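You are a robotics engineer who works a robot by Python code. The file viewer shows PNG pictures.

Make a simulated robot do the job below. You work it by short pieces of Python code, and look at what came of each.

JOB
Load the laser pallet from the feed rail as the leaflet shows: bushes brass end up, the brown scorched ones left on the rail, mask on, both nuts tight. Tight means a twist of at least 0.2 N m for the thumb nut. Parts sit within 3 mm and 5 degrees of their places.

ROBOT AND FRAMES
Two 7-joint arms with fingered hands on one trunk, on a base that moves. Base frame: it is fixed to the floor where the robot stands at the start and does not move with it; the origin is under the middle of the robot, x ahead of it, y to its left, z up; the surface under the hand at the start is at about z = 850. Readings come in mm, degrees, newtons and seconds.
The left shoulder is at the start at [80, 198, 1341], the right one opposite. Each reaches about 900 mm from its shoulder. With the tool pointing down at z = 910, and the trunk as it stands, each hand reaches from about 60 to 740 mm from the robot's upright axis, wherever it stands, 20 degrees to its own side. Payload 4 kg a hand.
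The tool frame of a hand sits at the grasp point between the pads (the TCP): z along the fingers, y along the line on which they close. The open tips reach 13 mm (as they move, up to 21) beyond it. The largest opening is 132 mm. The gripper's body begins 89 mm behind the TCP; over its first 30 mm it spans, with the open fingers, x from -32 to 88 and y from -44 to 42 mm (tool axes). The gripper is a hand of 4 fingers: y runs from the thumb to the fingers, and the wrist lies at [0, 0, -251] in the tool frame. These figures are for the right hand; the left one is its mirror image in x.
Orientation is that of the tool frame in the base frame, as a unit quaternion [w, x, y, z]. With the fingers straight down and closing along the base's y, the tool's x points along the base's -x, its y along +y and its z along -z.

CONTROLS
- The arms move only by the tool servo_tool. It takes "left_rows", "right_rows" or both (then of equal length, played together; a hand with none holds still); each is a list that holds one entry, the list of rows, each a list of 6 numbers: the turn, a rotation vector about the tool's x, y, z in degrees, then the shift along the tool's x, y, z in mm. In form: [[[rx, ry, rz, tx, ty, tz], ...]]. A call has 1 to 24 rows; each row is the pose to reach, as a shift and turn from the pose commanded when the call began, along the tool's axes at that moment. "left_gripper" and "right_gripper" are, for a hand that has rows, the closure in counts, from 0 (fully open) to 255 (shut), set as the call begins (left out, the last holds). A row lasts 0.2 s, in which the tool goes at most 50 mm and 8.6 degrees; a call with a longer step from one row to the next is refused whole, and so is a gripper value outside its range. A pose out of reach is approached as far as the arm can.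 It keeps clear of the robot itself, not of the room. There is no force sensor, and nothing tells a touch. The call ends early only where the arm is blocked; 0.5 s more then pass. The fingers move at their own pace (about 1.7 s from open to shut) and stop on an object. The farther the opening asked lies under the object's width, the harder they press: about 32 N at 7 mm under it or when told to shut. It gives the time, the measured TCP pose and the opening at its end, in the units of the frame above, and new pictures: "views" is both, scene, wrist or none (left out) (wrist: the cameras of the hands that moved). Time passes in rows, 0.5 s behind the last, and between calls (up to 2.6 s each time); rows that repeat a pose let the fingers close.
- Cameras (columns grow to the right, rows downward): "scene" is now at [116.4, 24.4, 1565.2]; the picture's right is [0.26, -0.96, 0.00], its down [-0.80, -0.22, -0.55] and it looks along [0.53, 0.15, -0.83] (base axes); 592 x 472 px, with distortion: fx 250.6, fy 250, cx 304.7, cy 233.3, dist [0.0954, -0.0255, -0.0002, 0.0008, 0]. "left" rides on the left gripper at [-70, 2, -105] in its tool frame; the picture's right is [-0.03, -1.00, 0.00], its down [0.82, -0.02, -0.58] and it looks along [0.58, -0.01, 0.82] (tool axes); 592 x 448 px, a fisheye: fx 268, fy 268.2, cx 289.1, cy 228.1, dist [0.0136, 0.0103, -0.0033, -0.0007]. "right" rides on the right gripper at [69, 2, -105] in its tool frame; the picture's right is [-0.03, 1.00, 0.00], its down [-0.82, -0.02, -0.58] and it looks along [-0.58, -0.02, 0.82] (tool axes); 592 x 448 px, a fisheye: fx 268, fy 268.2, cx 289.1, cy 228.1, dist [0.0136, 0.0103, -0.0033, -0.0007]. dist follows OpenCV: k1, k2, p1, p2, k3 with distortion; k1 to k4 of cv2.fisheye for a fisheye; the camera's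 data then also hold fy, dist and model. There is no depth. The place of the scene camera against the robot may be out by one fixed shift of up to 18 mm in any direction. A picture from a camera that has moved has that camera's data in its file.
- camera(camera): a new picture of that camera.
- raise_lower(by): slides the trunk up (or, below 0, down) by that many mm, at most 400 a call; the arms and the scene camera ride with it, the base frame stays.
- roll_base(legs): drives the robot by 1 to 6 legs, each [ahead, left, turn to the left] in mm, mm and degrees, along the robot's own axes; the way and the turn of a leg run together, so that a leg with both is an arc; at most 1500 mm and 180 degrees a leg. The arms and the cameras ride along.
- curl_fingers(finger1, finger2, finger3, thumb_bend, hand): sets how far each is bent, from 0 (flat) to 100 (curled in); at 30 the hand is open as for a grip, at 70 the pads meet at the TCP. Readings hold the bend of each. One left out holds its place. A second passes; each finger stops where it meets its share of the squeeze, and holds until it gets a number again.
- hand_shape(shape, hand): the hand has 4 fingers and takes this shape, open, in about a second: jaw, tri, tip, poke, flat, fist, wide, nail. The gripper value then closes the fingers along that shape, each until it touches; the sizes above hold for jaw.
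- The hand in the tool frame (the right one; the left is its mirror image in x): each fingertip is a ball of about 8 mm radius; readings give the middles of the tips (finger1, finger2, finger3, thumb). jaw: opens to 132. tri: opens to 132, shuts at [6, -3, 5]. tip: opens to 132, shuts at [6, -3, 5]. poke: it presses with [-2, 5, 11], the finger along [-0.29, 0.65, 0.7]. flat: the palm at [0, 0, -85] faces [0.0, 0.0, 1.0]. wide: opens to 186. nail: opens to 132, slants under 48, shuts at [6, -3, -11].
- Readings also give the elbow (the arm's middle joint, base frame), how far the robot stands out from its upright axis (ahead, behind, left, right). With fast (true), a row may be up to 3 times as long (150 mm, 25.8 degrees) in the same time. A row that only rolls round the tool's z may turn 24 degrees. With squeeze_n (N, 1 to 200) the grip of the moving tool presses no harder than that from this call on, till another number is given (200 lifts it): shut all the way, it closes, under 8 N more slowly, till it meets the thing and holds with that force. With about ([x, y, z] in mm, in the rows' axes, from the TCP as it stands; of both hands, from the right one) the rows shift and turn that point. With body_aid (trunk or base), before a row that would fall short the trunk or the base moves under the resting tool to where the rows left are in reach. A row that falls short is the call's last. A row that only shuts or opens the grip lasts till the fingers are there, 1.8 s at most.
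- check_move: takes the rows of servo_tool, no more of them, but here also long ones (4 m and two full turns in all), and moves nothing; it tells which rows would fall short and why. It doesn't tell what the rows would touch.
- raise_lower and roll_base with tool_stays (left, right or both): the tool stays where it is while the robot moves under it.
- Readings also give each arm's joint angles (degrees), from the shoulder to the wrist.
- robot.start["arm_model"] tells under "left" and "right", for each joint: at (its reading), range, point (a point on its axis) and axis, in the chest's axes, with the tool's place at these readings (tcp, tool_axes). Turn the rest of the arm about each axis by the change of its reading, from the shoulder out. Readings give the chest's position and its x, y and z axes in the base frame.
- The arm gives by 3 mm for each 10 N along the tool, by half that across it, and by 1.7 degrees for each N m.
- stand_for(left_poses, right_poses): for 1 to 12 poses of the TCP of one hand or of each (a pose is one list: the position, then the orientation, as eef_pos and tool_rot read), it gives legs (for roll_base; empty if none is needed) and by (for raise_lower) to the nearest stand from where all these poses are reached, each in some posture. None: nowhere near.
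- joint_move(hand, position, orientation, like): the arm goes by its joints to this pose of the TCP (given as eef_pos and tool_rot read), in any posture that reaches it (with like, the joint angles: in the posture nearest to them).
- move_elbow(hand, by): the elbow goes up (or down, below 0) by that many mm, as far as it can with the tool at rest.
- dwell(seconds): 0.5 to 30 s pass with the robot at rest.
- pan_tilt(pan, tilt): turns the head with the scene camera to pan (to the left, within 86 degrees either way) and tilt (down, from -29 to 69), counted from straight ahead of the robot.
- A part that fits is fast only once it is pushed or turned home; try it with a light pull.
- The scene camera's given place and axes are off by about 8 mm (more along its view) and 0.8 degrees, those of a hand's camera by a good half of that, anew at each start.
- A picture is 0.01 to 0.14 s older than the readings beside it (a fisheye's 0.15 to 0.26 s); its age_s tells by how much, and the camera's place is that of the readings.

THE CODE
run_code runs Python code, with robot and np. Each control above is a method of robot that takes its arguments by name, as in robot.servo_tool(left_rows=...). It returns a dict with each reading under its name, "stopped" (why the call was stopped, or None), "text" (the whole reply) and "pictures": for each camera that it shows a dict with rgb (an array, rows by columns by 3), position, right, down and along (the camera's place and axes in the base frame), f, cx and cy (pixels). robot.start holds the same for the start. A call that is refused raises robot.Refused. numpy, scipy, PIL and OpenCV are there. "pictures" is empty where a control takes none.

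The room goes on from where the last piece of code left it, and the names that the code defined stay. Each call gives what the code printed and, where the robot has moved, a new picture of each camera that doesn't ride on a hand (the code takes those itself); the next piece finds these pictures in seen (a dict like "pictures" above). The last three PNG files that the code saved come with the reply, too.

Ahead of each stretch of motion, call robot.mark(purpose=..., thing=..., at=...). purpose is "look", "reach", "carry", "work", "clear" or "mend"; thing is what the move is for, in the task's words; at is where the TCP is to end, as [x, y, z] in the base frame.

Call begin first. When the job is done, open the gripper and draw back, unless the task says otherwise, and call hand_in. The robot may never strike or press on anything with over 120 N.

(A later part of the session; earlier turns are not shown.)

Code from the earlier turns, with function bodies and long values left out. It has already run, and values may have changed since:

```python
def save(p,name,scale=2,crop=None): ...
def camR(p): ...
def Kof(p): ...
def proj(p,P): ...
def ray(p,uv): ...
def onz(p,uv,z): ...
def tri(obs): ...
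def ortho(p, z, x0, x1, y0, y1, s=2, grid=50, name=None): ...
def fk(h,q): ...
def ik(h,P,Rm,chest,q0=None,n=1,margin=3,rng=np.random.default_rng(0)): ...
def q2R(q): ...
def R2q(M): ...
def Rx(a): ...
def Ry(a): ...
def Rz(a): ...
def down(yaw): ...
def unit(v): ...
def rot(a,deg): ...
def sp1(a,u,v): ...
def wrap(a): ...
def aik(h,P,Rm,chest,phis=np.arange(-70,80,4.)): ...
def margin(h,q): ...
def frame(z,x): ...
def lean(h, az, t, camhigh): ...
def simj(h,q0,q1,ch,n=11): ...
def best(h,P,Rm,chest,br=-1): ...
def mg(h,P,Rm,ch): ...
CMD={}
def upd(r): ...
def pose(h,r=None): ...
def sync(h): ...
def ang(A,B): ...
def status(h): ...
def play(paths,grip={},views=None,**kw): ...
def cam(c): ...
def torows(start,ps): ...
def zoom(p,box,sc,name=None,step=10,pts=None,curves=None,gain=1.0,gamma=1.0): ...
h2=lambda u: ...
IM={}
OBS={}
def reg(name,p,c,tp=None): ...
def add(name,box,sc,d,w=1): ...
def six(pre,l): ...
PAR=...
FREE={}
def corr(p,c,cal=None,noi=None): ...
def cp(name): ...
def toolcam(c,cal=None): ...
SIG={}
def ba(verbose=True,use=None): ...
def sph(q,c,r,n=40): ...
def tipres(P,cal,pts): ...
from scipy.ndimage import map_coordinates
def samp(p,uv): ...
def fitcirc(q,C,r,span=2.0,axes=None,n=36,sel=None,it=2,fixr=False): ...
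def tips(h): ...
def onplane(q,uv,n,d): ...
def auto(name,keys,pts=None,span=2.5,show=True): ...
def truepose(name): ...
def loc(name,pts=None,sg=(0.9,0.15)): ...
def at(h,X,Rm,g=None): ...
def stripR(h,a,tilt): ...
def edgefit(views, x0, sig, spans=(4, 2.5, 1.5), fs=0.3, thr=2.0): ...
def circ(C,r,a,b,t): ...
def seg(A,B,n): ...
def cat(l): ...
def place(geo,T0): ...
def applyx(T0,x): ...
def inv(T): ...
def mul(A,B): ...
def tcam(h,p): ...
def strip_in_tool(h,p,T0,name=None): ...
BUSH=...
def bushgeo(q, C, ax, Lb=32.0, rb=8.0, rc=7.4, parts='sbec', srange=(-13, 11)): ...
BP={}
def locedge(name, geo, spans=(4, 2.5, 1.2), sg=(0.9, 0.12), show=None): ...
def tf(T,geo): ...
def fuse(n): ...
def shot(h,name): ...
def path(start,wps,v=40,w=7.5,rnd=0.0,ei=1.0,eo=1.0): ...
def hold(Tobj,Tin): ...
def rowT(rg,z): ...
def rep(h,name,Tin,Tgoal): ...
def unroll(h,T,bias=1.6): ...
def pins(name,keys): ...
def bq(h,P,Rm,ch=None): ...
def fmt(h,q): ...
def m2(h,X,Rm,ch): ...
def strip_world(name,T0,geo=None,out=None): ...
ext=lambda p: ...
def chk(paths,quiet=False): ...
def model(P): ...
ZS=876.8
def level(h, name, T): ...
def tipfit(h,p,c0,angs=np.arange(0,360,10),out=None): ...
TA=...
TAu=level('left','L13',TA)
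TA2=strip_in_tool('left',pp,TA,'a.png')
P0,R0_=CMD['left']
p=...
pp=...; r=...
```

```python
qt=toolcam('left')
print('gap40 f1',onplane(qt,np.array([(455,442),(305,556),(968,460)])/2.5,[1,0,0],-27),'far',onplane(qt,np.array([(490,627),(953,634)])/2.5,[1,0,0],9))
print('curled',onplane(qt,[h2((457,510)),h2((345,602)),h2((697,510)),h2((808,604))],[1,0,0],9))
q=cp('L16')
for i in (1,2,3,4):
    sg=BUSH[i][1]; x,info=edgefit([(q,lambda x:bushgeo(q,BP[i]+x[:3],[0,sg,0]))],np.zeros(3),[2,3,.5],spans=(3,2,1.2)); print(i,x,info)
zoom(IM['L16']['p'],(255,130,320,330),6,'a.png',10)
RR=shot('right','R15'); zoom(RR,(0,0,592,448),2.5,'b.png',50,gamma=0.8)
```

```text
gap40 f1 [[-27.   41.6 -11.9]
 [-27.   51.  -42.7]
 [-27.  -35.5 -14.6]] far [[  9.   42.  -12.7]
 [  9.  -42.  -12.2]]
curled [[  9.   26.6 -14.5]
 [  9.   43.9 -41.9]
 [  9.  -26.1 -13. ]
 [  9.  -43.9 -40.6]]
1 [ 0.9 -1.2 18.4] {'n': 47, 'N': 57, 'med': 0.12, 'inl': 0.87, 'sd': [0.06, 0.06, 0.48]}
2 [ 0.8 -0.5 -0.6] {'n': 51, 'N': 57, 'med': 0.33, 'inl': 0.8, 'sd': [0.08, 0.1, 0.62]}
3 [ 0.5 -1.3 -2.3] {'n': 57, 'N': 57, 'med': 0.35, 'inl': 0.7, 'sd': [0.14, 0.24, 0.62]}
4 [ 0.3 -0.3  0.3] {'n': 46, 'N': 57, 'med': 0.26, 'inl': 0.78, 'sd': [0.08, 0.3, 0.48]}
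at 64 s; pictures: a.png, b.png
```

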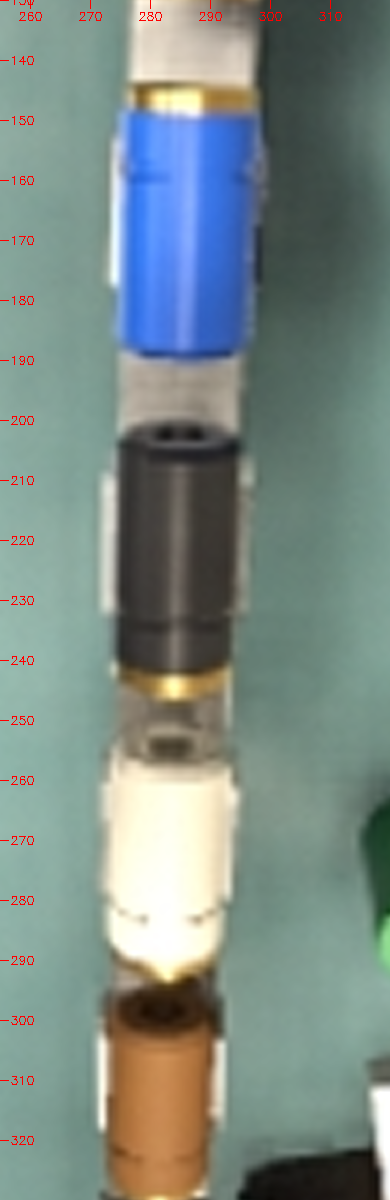

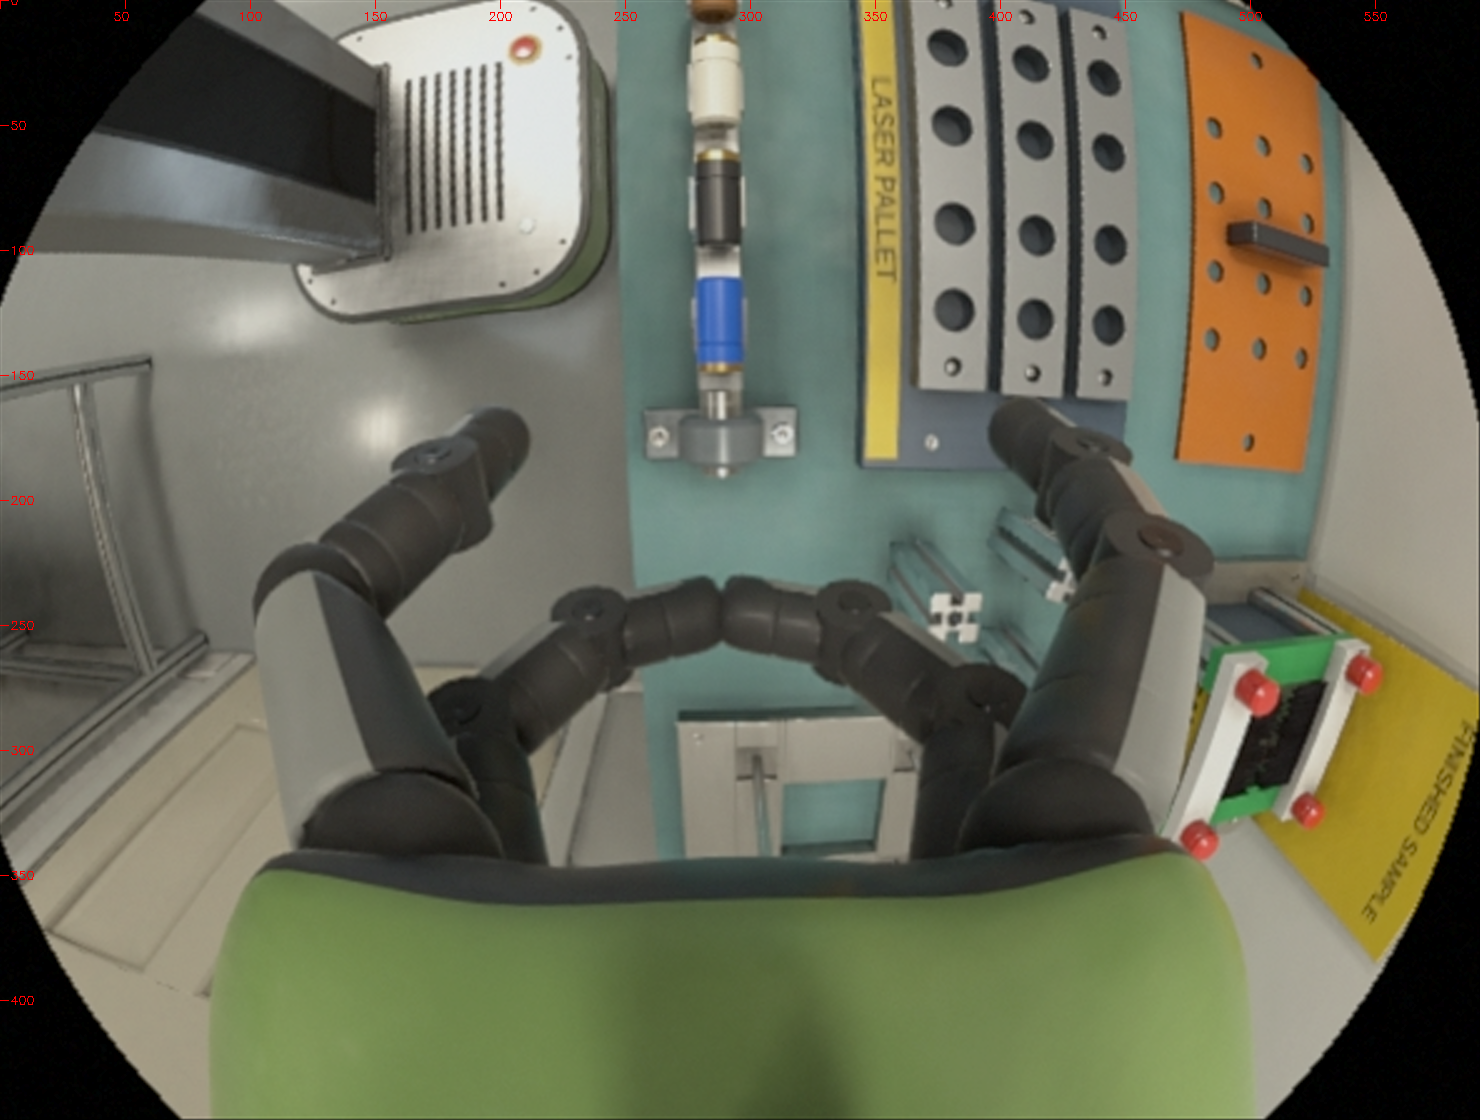

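```python
FA=np.array([8,16,27.5,54,74]); FP=np.array([[44,-41],[46,-40.5],[51,-42.7],[59,-48.7],[58.3,-48.2]]); FD=np.array([[27,-11],[33,-10.5],[41.8,-12.3],[61.3,-16.8],[68.1,-18.4]])
def caps(h,ys):
    # ys: tip distances from the middle for finger1, finger2, finger3, thumb
    sx=1 if h=='right' else -1; o=[]
    for (x,sg),a in zip(((18,1),(-18,1),(-18,-1),(18,-1)),ys):
        pi=[np.interp(a,FA,FP[:,k]) for k in (0,1)]; di=[np.interp(a,FA,FD[:,k]) for k in (0,1)]
        pts=[np.array([x*sx,sg*y,z]) for y,z in ((38,-88),pi,di,(a,5))]
        o+=[(pts[0],pts[1],11.5),(pts[1],pts[2],10),(pts[2],pts[3],8.1)]
    o+=[(np.array([0,0,-150.]),np.array([0,0,-200.]),48),(np.array([0,0,-250.]),np.array([0,0,-251.]),75)]
    return o
def cylpts(c,r,z0,z1,st=3):
    t=np.linspace(0,2*np.pi,max(8,int(2*np.pi*r/2)),endpoint=False); zs=np.linspace(z0,z1,max(2,int((z1-z0)/st)+1))
    return np.array([[c[0]+r*np.cos(a),c[1]+r*np.sin(a),z] for z in zs for a in t]+[[c[0],c[1],z1]])
def boxpts(lo,hi,st=4):
    g=[np.linspace(a,b,max(2,int((b-a)/st)+1)) for a,b in zip(lo,hi)]; P=np.array(np.meshgrid(*g)).reshape(3,-1).T
    return P[(np.isclose(P,lo)|np.isclose(P,hi)).any(1)]
def railx(y): return 514.3+(y-200)*0.0078
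def lying(C): P=cylpts([0,0],8,-16,16); return P[:,[0,2,1]]+C
M=model(PAR); OB={}
OB['table']=boxpts([482,-390,848],[850,830,848.7],8); OB['pallet']=boxpts([572,141,849],[697,381,862.8],5)
for k in 'XYZ': OB['strip'+k]=boxpts([PAR[k+'x']-14,176,863],[PAR[k+'x']+14,346,876.9],3)
for k in ('tR','tL'): OB[k]=cylpts(M[k],3.8,863,912.6)
rp=boxpts([-8.5,175,875],[8.5,785,892],3); rp[:,0]+=railx(rp[:,1]); OB['rail']=rp
for y in (153,797): OB['block%d'%y]=np.r_[(cylpts([0,0],16,-9,9)[:,[0,2,1]]+[railx(y),y,884]),boxpts([railx(y)-31,y-10,849],[railx(y)+31,y+10,858])]
OB['spacer1']=cylpts(FREE['sp1'],8,849,880.7); OB['brush']=boxpts([535,455,849],[592,556,859])
OB['extr']=np.r_[boxpts([592,45,849],[615,112,912]),boxpts([645,45,849],[675,118,912])]
OB['sample']=boxpts([695,-85,849],[850,95,965],8); OB['rods']=np.concatenate([cylpts(c,3,849,935) for c in ((522,-8),(612,-8),(522,-85),(612,-85))])
OB['mask']=np.r_[boxpts([738,143,849],[835,372,853],6),boxpts([755,252,853],[820,264,880])]
yy,ss=np.meshgrid(np.arange(389,822,8),np.arange(0,340,8)); OB['leaflet']=np.c_[(669+ss*np.sin(np.radians(24))).ravel(),yy.ravel(),(849+ss*np.cos(np.radians(24))).ravel()]
OB['post']=boxpts([440,845,849],[505,900,1500],10); OB['wall']=boxpts([852,-390,849],[853,830,1400],20); OB['sidewall']=boxpts([0,-400,849],[853,-399,1400],20)
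for i in BP: BP[i]=np.array([railx(BP[i][1]),BP[i][1]-0.3,900.0]); OB['b%d'%i]=lying(BP[i])
def clear(h,T,ys,skip=(),extra={},held=None):
    best=(99,None,None); P,Rm=T; sx=1 if h=='right' else -1; cs=caps(h,ys)
    for k,pts in {**OB,**extra}.items():
        if k in skip: continue
        X=(pts-P)@Rm; X=X[(X[:,2]<60)&(X[:,2]>-350)&(np.abs(X[:,:2])<130).all(1)]
        if not len(X): continue
        for j,(a,b,r_) in enumerate(cs):
            t=np.clip((X-a)@(b-a)/((b-a)@(b-a)),0,1); d=np.linalg.norm(X-a-t[:,None]*(b-a),axis=1).min()-r_
            if d<best[0]: best=(round(d,1),k,('f1','f2','f3','th','wr')[j//3]+str(j%3))
        for nm,lo,hi in (('palm',[-35,-46,-138],[35,46,-85]),('cam',[30,-25,-135],[89,25,-89])):
            Y=X*[sx,1,1]; d=np.linalg.norm(np.maximum(np.maximum(np.array(lo)-Y,Y-np.array(hi)),0),axis=1).min()
            if d<best[0]: best=(round(d,1),k,nm)
    return best
GP={'left':np.array([-18,0,5.]),'right':np.array([18,0,5.])}
def pickT(h,i,t=50,s=9,dz=0,sg=None):
    sg=sg or BUSH[i][1]; return at(h,BP[i]+[0,s*sg,dz],Rz(-0.45)@lean(h,90*sg,t,True))
for h,i in (('right',14),('right',9),('right',7),('left',3),('left',6),('left',10),('right',13),('left',1),('left',4),('right',12),('right',8)):
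    print(h,i,[clear(h,pickT(h,i,t),[21,30,30,21],skip=('b%d'%i,)) for t in (46,50,54)])
def holeX(k): return model(PAR)[k]*[1,1,0]
def placeT(h,k,az,zg,t=40): return at(h,holeX(k)+[0,0,zg],lean(h,az,t,False))
def stand(k): return cylpts(holeX(k),8,877,894.8)
for row,prev in (('X',''),('Y','X'),('Z','XY')):
    for j in range(1,5):
        ex={r_+str(n):stand(r_+str(n)) for r_ in prev for n in range(1,5)}; ex2={**ex,**{row+str(n):stand(row+str(n)) for n in range(1,5) if n!=j}}
        for h,azs in (('right',(110,135,160,180)),('left',(180,200,225))):
            print(row+str(j),h[0],[(az,)+clear(h,placeT(h,row+str(j),az,893),[20,30,30,20],extra=ex2) for az in azs])
```

```text
right 14 [(6.7, 'rail', 'th2'), (6.7, 'rail', 'th2'), (6.4, 'block153', 'f22')]
right 9 [(6.7, 'rail', 'th2'), (6.7, 'rail', 'th2'), (2.4, 'b6', 'palm')]
right 7 [(6.7, 'rail', 'th2'), (5.5, 'brush', 'f32'), (2.4, 'b4', 'palm')]
left 3 [(3.1, 'spacer1', 'f31'), (1.5, 'spacer1', 'f31'), (-0.2, 'spacer1', 'f31')]
left 6 [(6.7, 'rail', 'f12'), (5.3, 'brush', 'f32'), (2.4, 'b9', 'palm')]
left 10 [(6.7, 'rail', 'f12'), (6.7, 'rail', 'f12'), (2.4, 'b13', 'palm')]
right 13 [(6.8, 'rail', 'th2'), (6.8, 'rail', 'th2'), (2.4, 'b10', 'palm')]
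left 1 [(6.7, 'rail', 'f12'), (6.7, 'rail', 'f12'), (2.4, 'b4', 'palm')]
left 4 [(-1.2, 'spacer1', 'f32'), (-2.5, 'spacer1', 'f32'), (-3.8, 'spacer1', 'f32')]
right 12 [(6.7, 'rail', 'th2'), (6.7, 'rail', 'th2'), (2.4, 'b9', 'palm')]
right 8 [(6.7, 'rail', 'th2'), (5.3, 'brush', 'f32'), (2.4, 'b5', 'palm')]
X1 r [(110, 8.1, 'stripY', 'th2'), (135, 3.8, 'X2', 'f12'), (160, -4.8, 'X2', 'f12'), (180, -5.4, 'X2', 'f12')]
X1 l [(180, -5.4, 'X2', 'th2'), (200, 0.3, 'X2', 'th2'), (225, 7.4, 'extr', 'cam')]
X2 r [(110, 8.2, 'stripY', 'th2'), (135, 5.6, 'X3', 'f11'), (160, -1.9, 'X3', 'f12'), (180, -5.5, 'X1', 'th2')]
X2 l [(180, -5.5, 'X1', 'f12'), (200, -4.7, 'X1', 'f12'), (225, 4.0, 'X1', 'f12')]
X3 r [(110, 8.2, 'stripY', 'th2'), (135, 3.8, 'X4', 'f12'), (160, -4.8, 'X4', 'f12'), (180, -5.4, 'X4', 'f12')]
X3 l [(180, -5.4, 'X4', 'th2'), (200, -1.8, 'X2', 'f12'), (225, 5.8, 'X2', 'f11')]
X4 r [(110, 8.2, 'stripY', 'th2'), (135, 8.0, 'stripX', 'f12'), (160, 0.1, 'X3', 'th2'), (180, -5.5, 'X3', 'th2')]
X4 l [(180, -5.5, 'X3', 'f12'), (200, -4.7, 'X3', 'f12'), (225, 4.0, 'X3', 'f12')]
Y1 r [(110, 0.7, 'X1', 'f12'), (135, -2.8, 'tR', 'f32'), (160, -4.9, 'Y2', 'f12'), (180, -5.4, 'Y2', 'f12')]
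Y1 l [(180, -5.4, 'Y2', 'th2'), (200, -8.2, 'tR', 'f11'), (225, 3.6, 'tR', 'f11')]
Y2 r [(110, 0.5, 'X2', 'f12'), (135, 5.0, 'X3', 'f11'), (160, -1.9, 'Y3', 'f12'), (180, -5.5, 'Y1', 'th2')]
Y2 l [(180, -5.5, 'Y1', 'f12'), (200, -4.7, 'Y1', 'f12'), (225, 3.7, 'X1', 'f11')]
Y3 r [(110, 0.4, 'X3', 'f12'), (135, 3.7, 'Y4', 'f12'), (160, -4.9, 'Y4', 'f12'), (180, -5.4, 'Y4', 'f12')]
Y3 l [(180, -5.4, 'Y4', 'th2'), (200, -1.7, 'Y2', 'f12'), (225, 4.3, 'X2', 'f11')]
Y4 r [(110, 0.2, 'X4', 'f12'), (135, 3.4, 'tL', 'f11'), (160, -7.1, 'tL', 'f11'), (180, -5.5, 'Y3', 'th2')]
Y4 l [(180, -5.5, 'Y3', 'f12'), (200, -4.7, 'Y3', 'f12'), (225, -1.9, 'tL', 'f32')]
Z1 r [(110, 1.2, 'Y2', 'f11'), (135, 3.8, 'Z2', 'f12'), (160, -4.8, 'Z2', 'f12'), (180, -5.4, 'Z2', 'f12')]
Z1 l [(180, -5.4, 'Z2', 'th2'), (200, 0.3, 'Z2', 'th2'), (225, 6.5, 'tR', 'f11')]
Z2 r [(110, 1.9, 'Y2', 'f12'), (135, 4.8, 'Y3', 'f11'), (160, -1.9, 'Z3', 'f12'), (180, -5.5, 'Z1', 'th2')]
Z2 l [(180, -5.5, 'Z1', 'f12'), (200, -4.7, 'Z1', 'f12'), (225, 3.8, 'Y1', 'f11')]
Z3 r [(110, 1.2, 'Y4', 'f11'), (135, 3.8, 'Z4', 'f12'), (160, -4.8, 'Z4', 'f12'), (180, -5.4, 'Z4', 'f12')]
Z3 l [(180, -5.4, 'Z4', 'th2'), (200, -1.7, 'Z2', 'f12'), (225, 5.2, 'Y2', 'f11')]
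Z4 r [(110, 1.2, 'tL', 'f11'), (135, 6.8, 'tL', 'f11'), (160, 0.1, 'Z3', 'th2'), (180, -5.5, 'Z3', 'th2')]
Z4 l [(180, -5.5, 'Z3', 'f12'), (200, -4.7, 'Z3', 'f12'), (225, 4.0, 'Y3', 'f11')]
at 64 s; pictures: none, as the robot has not moved
```

```python
for h,i in (('right',14),('left',3),('left',4),('right',7)): print(h,i,[clear(h,pickT(h,i,49),[21,a,a,21],skip=('b%d'%i,)) for a in (21,23,25)])
def pathclear(h,p,ys,**kw):
    c=[clear(h,T,ys,**kw) for T in p]; j=int(np.argmin([a[0] for a in c])); print('least clearance',c[j],'row',j,'of',len(p)); return c[j][0]
auto('R15',['X1','X2','Y1','Y2','Y3','Z1','Z2','Z3']); CMD['right']=loc('R15')
robot.mark(purpose='reach',thing='blue bush',at=list(pickT('right',14,49)[0]))
p=path(CMD['right'],[pickT('right',14,49,dz=60)+(25,),pickT('right',14,49,dz=36)+(15,)],rnd=0.7,eo=2.5)
pathclear('right',p,[64,23,23,46])
if chk({'right':p}):
    r=play({'right':p},grip={'right':197},squeeze_n=14); print(tips('right'),r['right_bend'])
    pp=shot('right','R16'); zoom(pp,(130,20,480,330),4,'a.png',20,gamma=0.8,curves=[sph(toolcam('right'),c,8) for c in tips('right')],pts=proj(cp('R16'),bushgeo(cp('R16'),BP[14],[0,-1,0])[0]))
```

```text
right 14 [(1.4, 'block153', 'f32'), (2.9, 'block153', 'f32'), (4.5, 'block153', 'f32')]
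left 3 [(1.7, 'spacer1', 'f31'), (1.6, 'spacer1', 'f31'), (1.6, 'spacer1', 'f31')]
left 4 [(2.9, 'spacer1', 'f32'), (1.8, 'spacer1', 'f32'), (0.8, 'spacer1', 'f32')]
right 7 [(4.6, 'rail', 'f32'), (5.8, 'brush', 'f32'), (5.9, 'brush', 'f32')]
X1 [-0.15, -0.55] 16.61 0.13 ; X2 [-0.16, -0.61] 16.65 0.06 ; Y1 [-0.24, -0.56] 16.71 0.06 ; Y2 [-0.19, -0.61] 16.74 0.08 ; Y3 [-0.22, -0.74] 16.69 0.06 ; Z1 [-0.29, -0.67] 16.86 0.06 ; Z2 [-0.26, -0.77] 16.89 0.05 ; Z3 [-0.3, -0.88] 16.81 0.05 ; 
loc R15 [0.14, 0.57, 0.2, 0.05, 0.02, -0.02] rms 0.07
least clearance (10.5, 'block153', 'f32') row 8 of 9
9 rows: every row is in reach
right t 66.5 P [514.9 174.9 926.6] err [ 0.7 -0.6  0.9] rot err [ 0.1 -0.1 -0.1] gap 31.3 q [ 45.1  -7.6  56.4  34.4 148.  158.3  73. ] stopped None
[[ 17.9  23.4   4.7]
 [-17.8  22.2   5.1]
 [-18.7 -23.    4.6]
 [ 17.8 -23.1   4.8]] [61.0, 61.0, 61.0, 60.0]
at 67 s; pictures: scene, a.png
```

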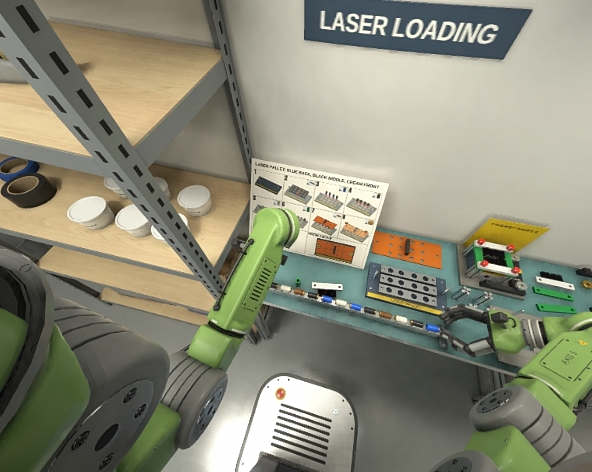

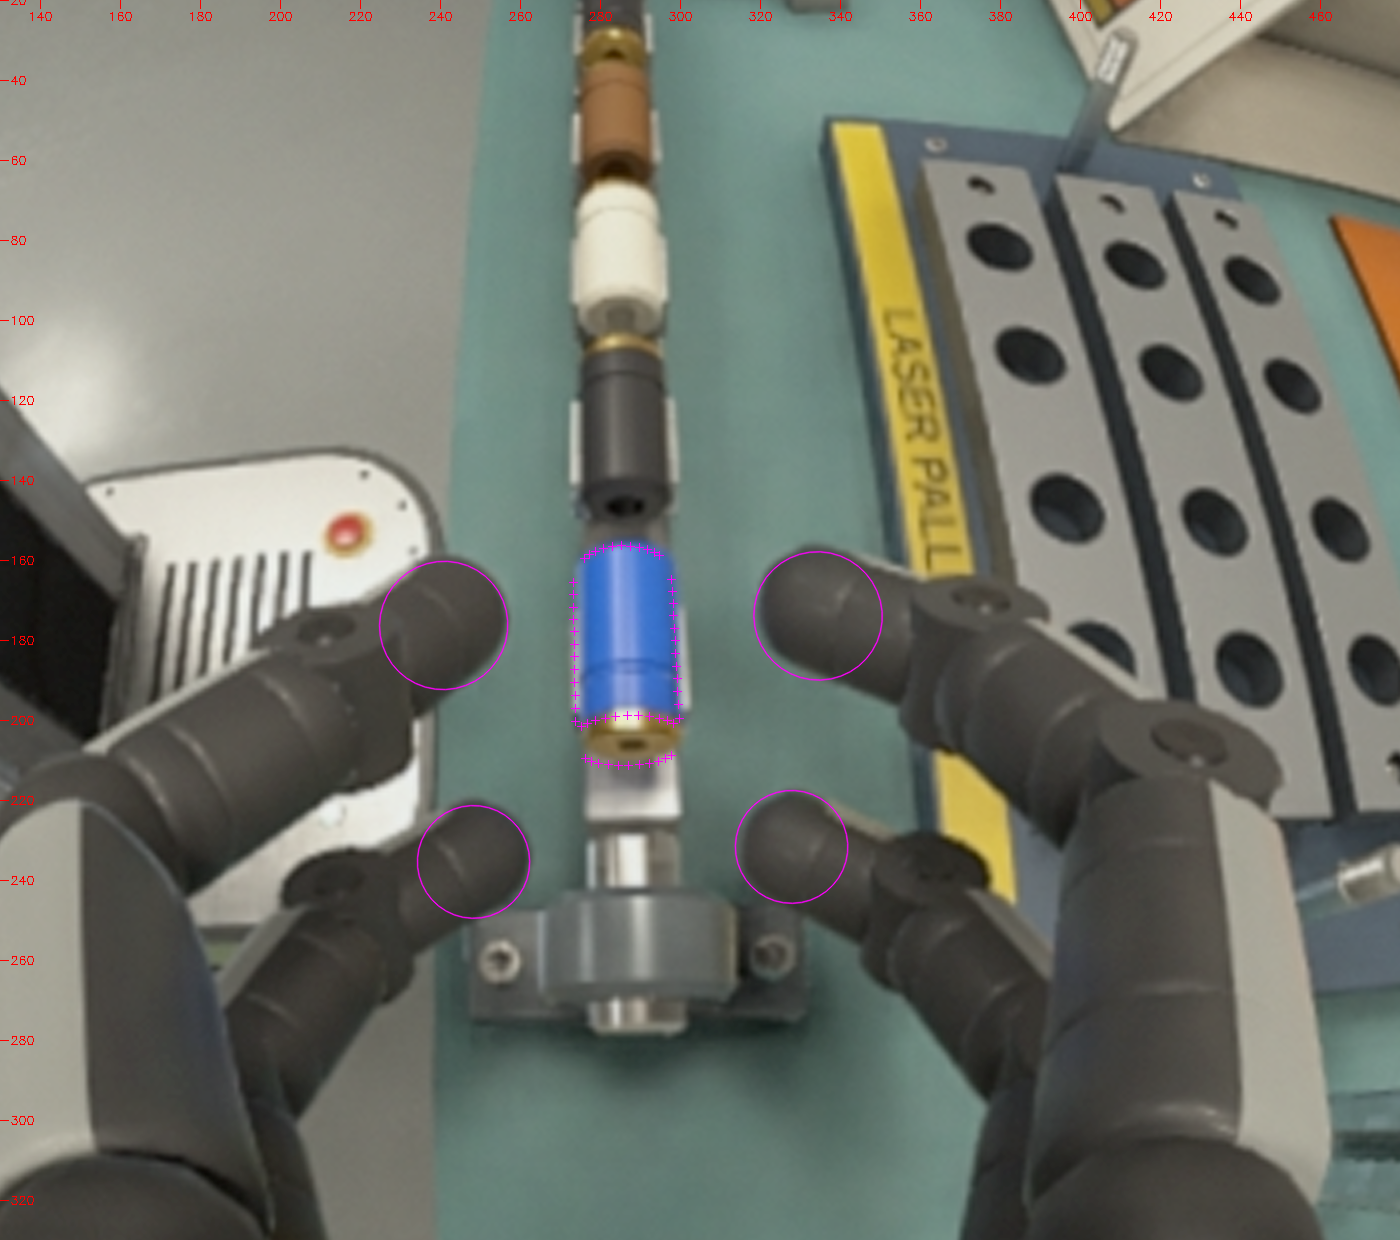

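```python
auto('R16',['X2','X3','X4','Y1','Y2','Y3','Y4','Z2','Z3','Z4'],show=False); loc('R16')
for i in (14,13,12,11,10,9):
    sg=BUSH[i][1]; vs=[n for n in (['R15','R16','R7','R3'] if i>11 else ['R7','R3','R16'])]
    views=[(cp(n),(lambda x,q=cp(n):bushgeo(q,BP[i]+x[:3],[0,sg,0],32+x[3],8+x[4],parts='sbec' if (n!='R16' or i==14) else 's'))) for n in vs]
    x,info=edgefit(views,np.zeros(5),[2,4,1.5,.5,.2],spans=(2.5,1.5,1.0)); print(i,BP[i]+x[:3],x.round(2).tolist(),info)
print('ring',onz(cp('R16'),[(130+545/4,20+915/4),(130+545/4,20+990/4),(130+737/4,20+910/4),(130+737/4,20+985/4)],884))
print('shaft end',tri([(cp('R16'),(130+636/4,20+1032/4)),(cp('R15'),(721/2.5,477/2.5))]))
```

```text
loc R16 [-0.96, 0.48, -0.02, 0.13, 0.04, -0.02] rms 0.06
14 [513.7 201.2 900. ] [-0.62, 1.06, 0.04, -0.35, 0.02] {'n': 192, 'N': 228, 'med': 0.23, 'inl': 0.87, 'sd': [0.04, 0.04, 0.09, 0.07, 0.04]}
13 [514.4 243.7 900. ] [-0.25, 1.02, -0.0, -0.12, -0.4] {'n': 207, 'N': 228, 'med': 0.19, 'inl': 0.94, 'sd': [0.03, 0.03, 0.07, 0.06, 0.03]}
12 [514.9 286.3 899.2] [-0.05, 1.1, -0.76, -0.23, 0.78] {'n': 162, 'N': 228, 'med': 0.26, 'inl': 0.85, 'sd': [0.05, 0.04, 0.1, 0.09, 0.05]}
11 [514.9 327.7 899.3] [-0.37, -0.04, -0.69, 0.0, -0.08] {'n': 68, 'N': 72, 'med': 0.29, 'inl': 0.91, 'sd': [0.04, 4.0, 0.23, 0.5, 0.04]}
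10 [515.4 370.2 899.7] [-0.25, -0.08, -0.33, 0.0, -0.32] {'n': 61, 'N': 72, 'med': 0.26, 'inl': 0.97, 'sd': [0.05, 4.0, 0.26, 0.5, 0.05]}
9 [515.4 412.9 898.8] [-0.6, 0.03, -1.23, 0.0, -0.09] {'n': 54, 'N': 72, 'med': 0.19, 'inl': 0.93, 'sd': [0.05, 4.0, 0.25, 0.5, 0.05]}
ring [[498.9 162.4 884. ]
 [498.6 150.1 884. ]
 [530.2 162.1 884. ]
 [529.6 149.8 884. ]]
shaft end (array([513.1, 143.3, 877.5]), [array([ 0.1, -0. ]), array([-0.1,  0. ])])
at 67 s; pictures: none, as the robot has not moved
```

```python
def railx(y): return 513.9+(y-200)*0.0078
for i in BP:
    y=201.2+42.5*(14-i); BP[i]=np.array([railx(y),y,900.0]); OB['b%d'%i]=lying(BP[i])
CMD['right']=truepose('R16')
p=path(CMD['right'],[pickT('right',14,49,dz=14)+(14,),pickT('right',14,49,dz=0.3)+(8,)],rnd=0.4,eo=2)
pathclear('right',p,[25.5]*4,skip=('b14',))
r=play({'right':p},grip={'right':186}); print(tips('right'),r['right_bend'])
pp=shot('right','R17')
def bush_in_tool(h,p,C0,ax0,parts='sbec',sig=(1,2,1,3,3),spans=(4,2.5,1.2),out=None,srange=(-13,0)):
    q=tcam(h,p); ax0=unit(ax0); e2=np.array([0,1.,0]); e2=unit(e2-ax0*(ax0@e2)); e3=np.cross(ax0,e2)
    def get(x):
        ax=unit(ax0+np.radians(x[3])*e2+np.radians(x[4])*e3); return C0+x[0]*e2+x[1]*ax0+x[2]*e3+(ax0-ax)*9,ax
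    fn=lambda x:bushgeo(q,*get(x),parts=parts,srange=srange)
    x,info=edgefit([(q,fn)],np.zeros(5),sig,spans=spans); C,ax=get(x)
    print('bush in tool',C.round(2).tolist(),'shift(lat,along,norm) tilt(lat,pitch)',x.round(2).tolist(),info)
    if out: zoom(p,(225,95,355,235),8,out,20,pts=proj(q,fn(x)[0]),gamma=0.8)
    return C,ax
def expected(h,i,T,sg=None): Ti=inv(T); return Ti[0]+Ti[1]@BP[i],Ti[1]@Rz(-0.45)@np.array([0,sg or BUSH[i][1],0.])
B=bush_in_tool('right',pp,*expected('right',14,CMD['right']),sig=(2,2,.7,.3,.3),srange=(-13,11),out='a.png')
```

```text
least clearance (3.2, 'block153', 'f22') row 2 of 6
right t 67.8 P [515.3 177.5 890.5] err [1.5 0.9 0.5] rot err [-0.1 -0.2 -0.1] gap 36.7 q [ 44.7  -3.4  45.7  37.6 154.2 150.1  78.4] stopped None
[[ 17.5  26.    4.4]
 [-17.8  25.9   4.9]
 [-18.1 -26.    4.4]
 [ 18.  -26.5   4.6]] [59.0, 59.0, 59.0, 59.0]
bush in tool [24.28, 0.07, 13.56] shift(lat,along,norm) tilt(lat,pitch) [0.13, -1.58, -0.55, -0.12, 0.16] {'n': 34, 'N': 57, 'med': 0.26, 'inl': 0.91, 'sd': [0.06, 0.26, 0.45, 0.25, 0.32]}
at 68 s; pictures: scene, a.png
```

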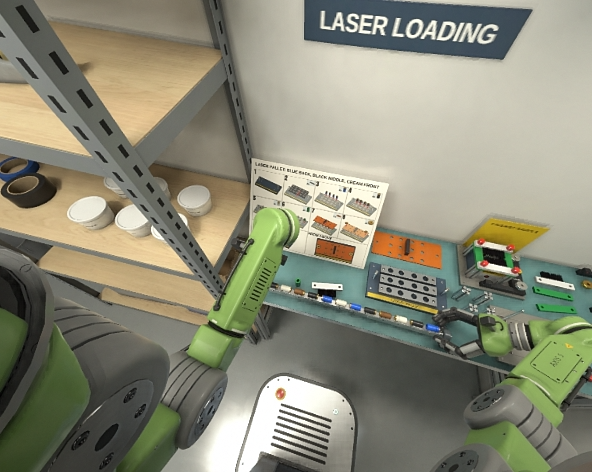

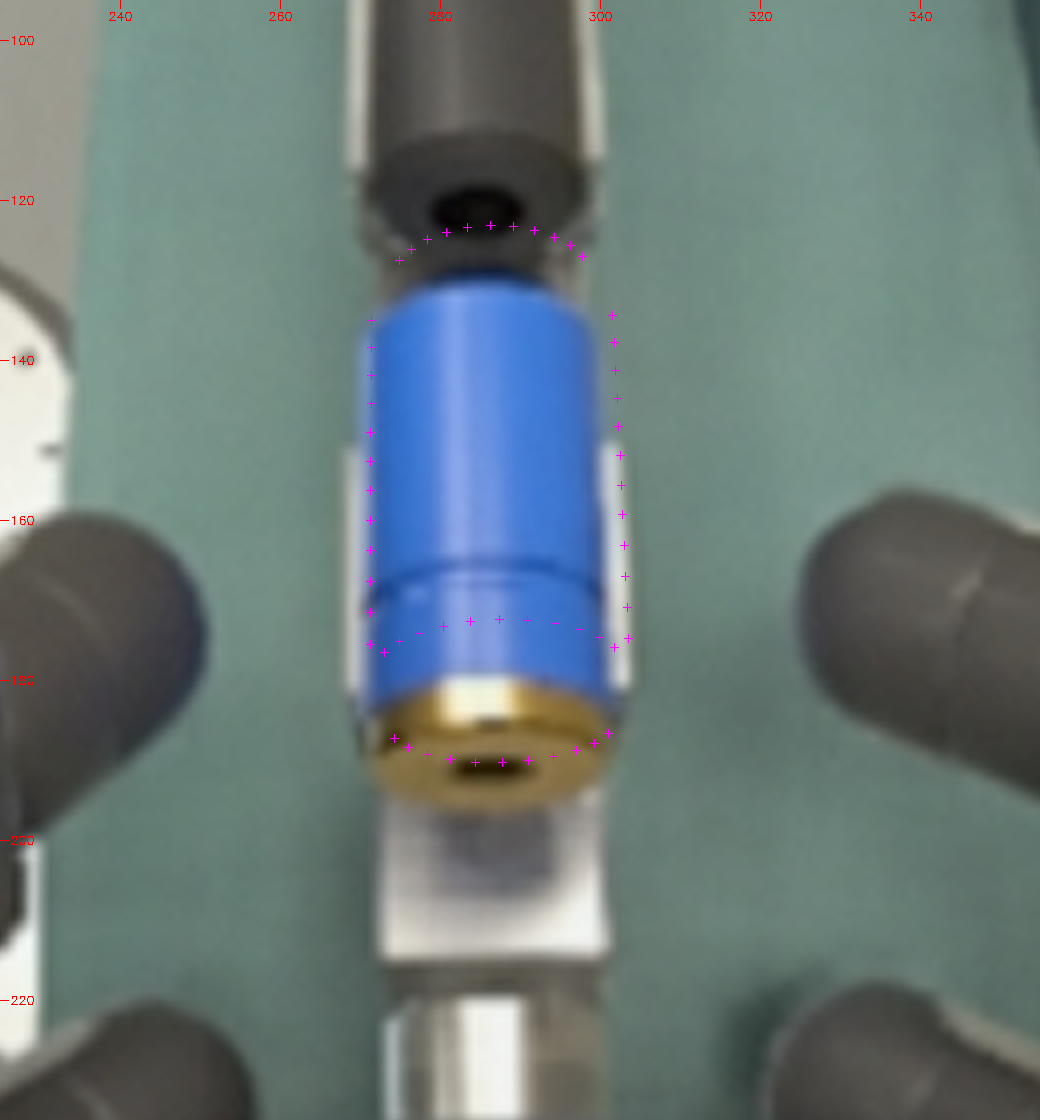

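```python
import itertools
from scipy.ndimage import gaussian_filter
def gscore(q,geo,G):
    X,Tn=geo; u=proj(q,X); t=proj(q,X+Tn*0.2)-u; t/=np.linalg.norm(t,axis=1)[:,None]+1e-12
    c=[u[:,1],u[:,0]]; g=np.sqrt(sum((map_coordinates(gx,c,order=1)*-t[:,1]+map_coordinates(gy,c,order=1)*t[:,0])**2 for gy,gx in G))
    return np.sqrt(np.minimum(g,60)).mean()
def grads(rgb): return [np.gradient(gaussian_filter(rgb[...,c].astype(float),0.6)) for c in range(3)]
def bush_in_tool(h,p,C0,ax0,parts='sbec',sig=(1,2,1,3,3),out=None,srange=(-13,0),grid=((-2.5,2.5),(-4,4),(0,0),(0,0),(0,0))):
    q=tcam(h,p); ax0=unit(ax0); e2=np.array([0,1.,0]); e2=unit(e2-ax0*(ax0@e2)); e3=np.cross(ax0,e2)
    def get(x):
        ax=unit(ax0+np.radians(x[3])*e2+np.radians(x[4])*e3); return C0+x[0]*e2+x[1]*ax0+x[2]*e3+(ax0-ax)*9,ax
    fn=lambda x:bushgeo(q,*get(x),parts=parts,srange=srange); G=grads(p['rgb'])
    gs=[np.arange(a,b+.01,st) for (a,b),st in zip(grid,(.5,.5,1,3,4))]
    x0=np.array(max(itertools.product(*gs),key=lambda x:gscore(q,fn(np.array(x)),G)))
    x,info=edgefit([(q,fn)],x0,sig,spans=(1.8,1.2)); C,ax=get(x)
    print('bush in tool',C.round(2).tolist(),'shift(lat,along,norm) tilt(lat,pitch)',x.round(2).tolist(),info)
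    if out: zoom(p,(225,95,355,235),8,out,20,pts=proj(q,fn(x)[0]),gamma=0.8)
    return C,ax
auto('R17',['Y2','Y3','Y4','Z2','Z3','Z4','X3']); T=loc('R17'); print('true-cmd',T[0]-CMD['right'][0])
B=bush_in_tool('right',pp,*expected('right',14,T),sig=(2,2,.7,.3,.3),srange=(-13,11),out='a.png')
```

```text
Y2 [-1.35, -2.23] 16.34 0.09 BAD; Y3 [-1.38, -2.96] 16.22 0.12 BAD; Y4 [-1.37, -3.63] 16.28 0.13 BAD; Z2 [-0.83, -2.35] 16.47 0.06 ; Z3 [-0.86, -3.11] 16.32 0.13 BAD; Z4 [-0.84, -3.83] 16.33 0.11 BAD; X3 [-1.86, -2.9] 16.11 0.13 BAD; 
loc R17 [0.15, 1.41, 1.02, 0.04, -0.04, 0.04] rms 0.06
true-cmd [1.7 2.1 1.5]
bush in tool [20.18, -0.92, 14.55] shift(lat,along,norm) tilt(lat,pitch) [0.86, -1.74, -2.89, 0.02, -0.1] {'n': 49, 'N': 57, 'med': 0.15, 'inl': 1.0, 'sd': [0.05, 0.15, 0.31, 0.19, 0.23]}
at 68 s; pictures: a.png
```

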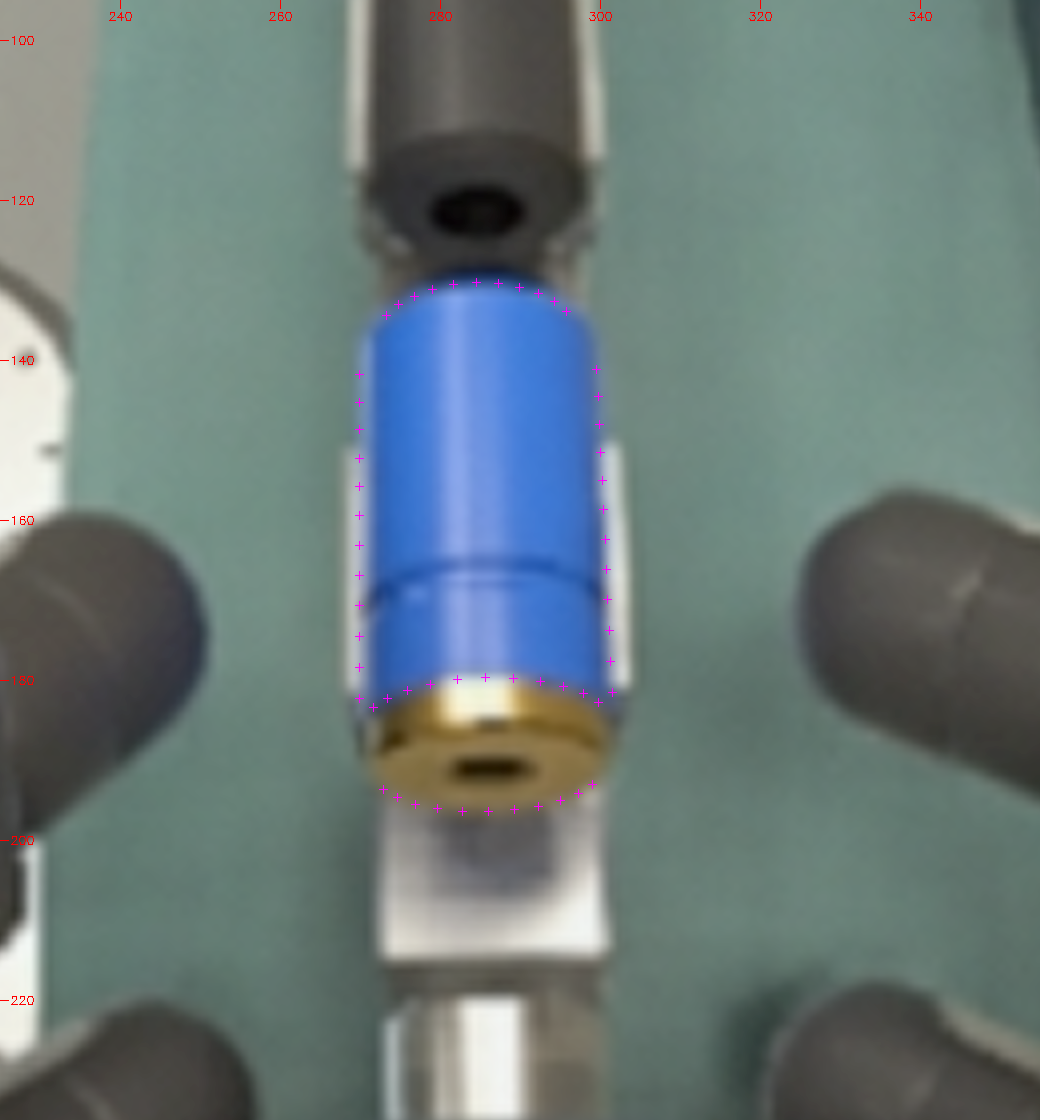

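```python
def auto(name,keys,pts=None,span=2.5,show=True):
    q=cp(name); pts=pts or {**model(PAR),**FREE}
    for k in keys:
        rr=3.45 if k[-1] in '05' else 8.5
        C,r_,e=fitcirc(q,pts[k],rr,span,it=2,fixr=True); C,r_,e=fitcirc(q,C,rr,1.0)
        ok=e<0.17 and abs(r_-rr)<0.5
        if show: print(k,(C-pts[k])[:2].round(1).tolist(),round(2*r_,1),round(e,2),'' if ok else 'BAD',end='; ')
        if ok: OBS[name][k]=(proj(q,C)[0],1.5)
    if show: print()
ks=['Y2','Y3','Y4','Z2','Z3','Z4','X3']
auto('R17',ks,span=4); T=loc('R17',sg=(3,.12)); print('old picture true-cmd',T[0]-CMD['right'][0])
for j in range(2):
    rr=robot.camera(camera='right'); print([k for k in rr], rr.get('time_s'))
    pp=shot('right','R18'); auto('R18',ks,span=4,show=False); T=loc('R18',sg=(3,.12)); print('true-cmd',T[0]-CMD['right'][0],pp['age_s'])
```

```text
Y2 [-0.3, 0.1] 16.5 0.09 ; Y3 [-0.3, -0.3] 16.4 0.11 ; Y4 [-0.3, -0.7] 16.4 0.12 ; Z2 [-0.0, -0.1] 16.6 0.07 ; Z3 [-0.1, -0.5] 16.5 0.1 ; Z4 [-0.1, -0.9] 16.5 0.1 ; X3 [-0.5, -0.2] 16.3 0.12 ; 
loc R17 [-0.8, 0.48, 2.61, 0.02, 0.03, 0.0] rms 0.06
old picture true-cmd [0.8 1.1 3.1]
['stopped', 'text', 'taken', 'pictures'] None
loc R18 [-0.79, 0.5, 2.59, 0.03, 0.03, 0.0] rms 0.06
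true-cmd [0.8 1.2 3.1] 0.242
['stopped', 'text', 'taken', 'pictures'] None
loc R18 [-0.81, 0.49, 2.61, 0.02, 0.04, -0.0] rms 0.06
true-cmd [0.8 1.2 3.1] 0.242
at 68 s; pictures: none, as the robot has not moved
```

```python
r=upd(robot.curl_fingers(finger1=70,thumb_bend=65,hand='right')); print(tips('right'),r['right_bend'],r['right_finger_gap']); status('right')
pp=shot('right','R18'); auto('R18',ks,span=4,show=False); T=loc('R18',sg=(3,.12)); print('true-cmd',T[0]-CMD['right'][0])
B=bush_in_tool('right',pp,*expected('right',14,T),sig=(2,2,.7,1,1),out='a.png')
```

```text
[[ 18.2  13.5   7. ]
 [-17.8  25.9   4.9]
 [-18.1 -26.    4.4]
 [ 17.8 -16.3   6.7]] [66.0, 59.0, 59.0, 66.0] 14.9
right t 69.1 P [515.1 177.2 891. ] err [1.3 0.6 1. ] rot err [-0.3 -0.2 -0.1] gap 14.9 q [ 44.8  -3.5  45.9  37.7 154.2 150.1  78.4] stopped None
loc R18 [0.09, -0.09, -0.81, 0.02, 0.02, -0.02] rms 0.05
true-cmd [1.2 0.6 0.3]
bush in tool [22.89, -1.37, 12.67] shift(lat,along,norm) tilt(lat,pitch) [-0.14, -0.61, -0.97, -0.16, -0.67] {'n': 56, 'N': 57, 'med': 0.11, 'inl': 0.98, 'sd': [0.08, 0.16, 0.32, 0.28, 0.33]}
at 69 s; pictures: scene, a.png
```

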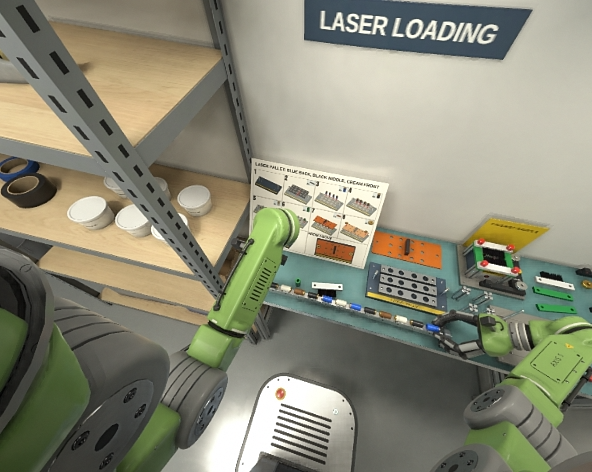

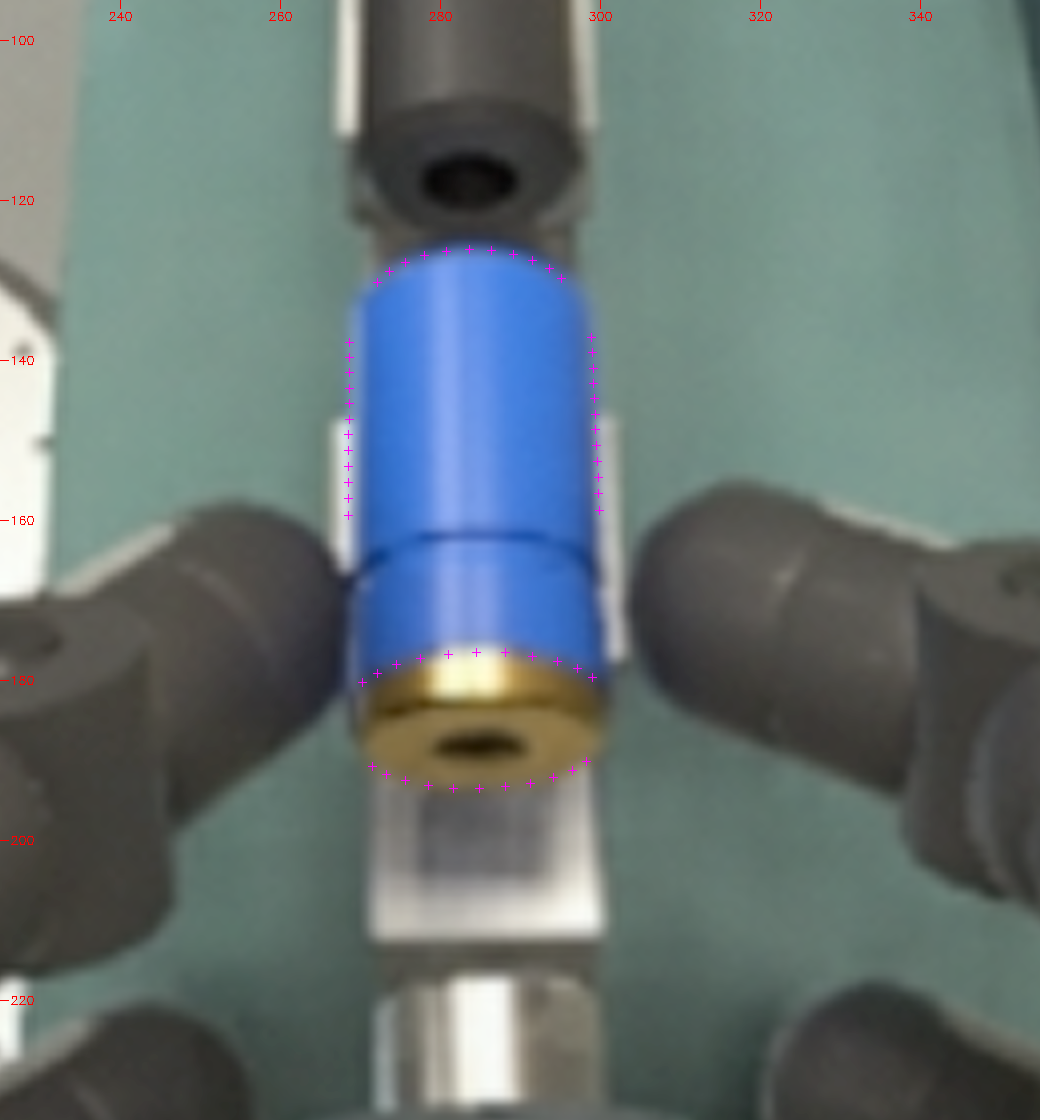

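```python
robot.mark(purpose='carry',thing='blue bush',at=[680,200,905])
P0,R0_=CMD['right']
p=path(CMD['right'],[(P0+[0,0,8],R0_,6),(P0+[0,3,44],R0_,20)],rnd=0.4,eo=1.5)
r=play({'right':p}); print(tips('right'),r['right_bend'])
pp=shot('right','R19'); B1=bush_in_tool('right',pp,*B,sig=(2,2,1,3,3),out='a.png',grid=((-5,5),(-3,3),(0,0),(-3,3),(-8,8)))
```

```text
right t 70.6 P [514.6 180.  932.7] err [ 0.8  0.4 -1.3] rot err [-0.4 -0.1  0.3] gap 11.1 q [ 44.5  -9.7  59.6  33.8 147.6 158.6  73.2] stopped None
[[ 17.9   9.6   6.6]
 [-17.8  25.9   4.9]
 [-18.1 -26.    4.4]
 [ 19.2 -16.3   8.2]] [68.0, 59.0, 59.0, 68.0]
bush in tool [22.77, -2.22, 14.37] shift(lat,along,norm) tilt(lat,pitch) [-2.06, -1.28, -0.96, -7.78, 1.7] {'n': 53, 'N': 57, 'med': 0.17, 'inl': 0.83, 'sd': [0.08, 0.17, 0.36, 0.31, 0.33]}
at 71 s; pictures: scene, a.png
```

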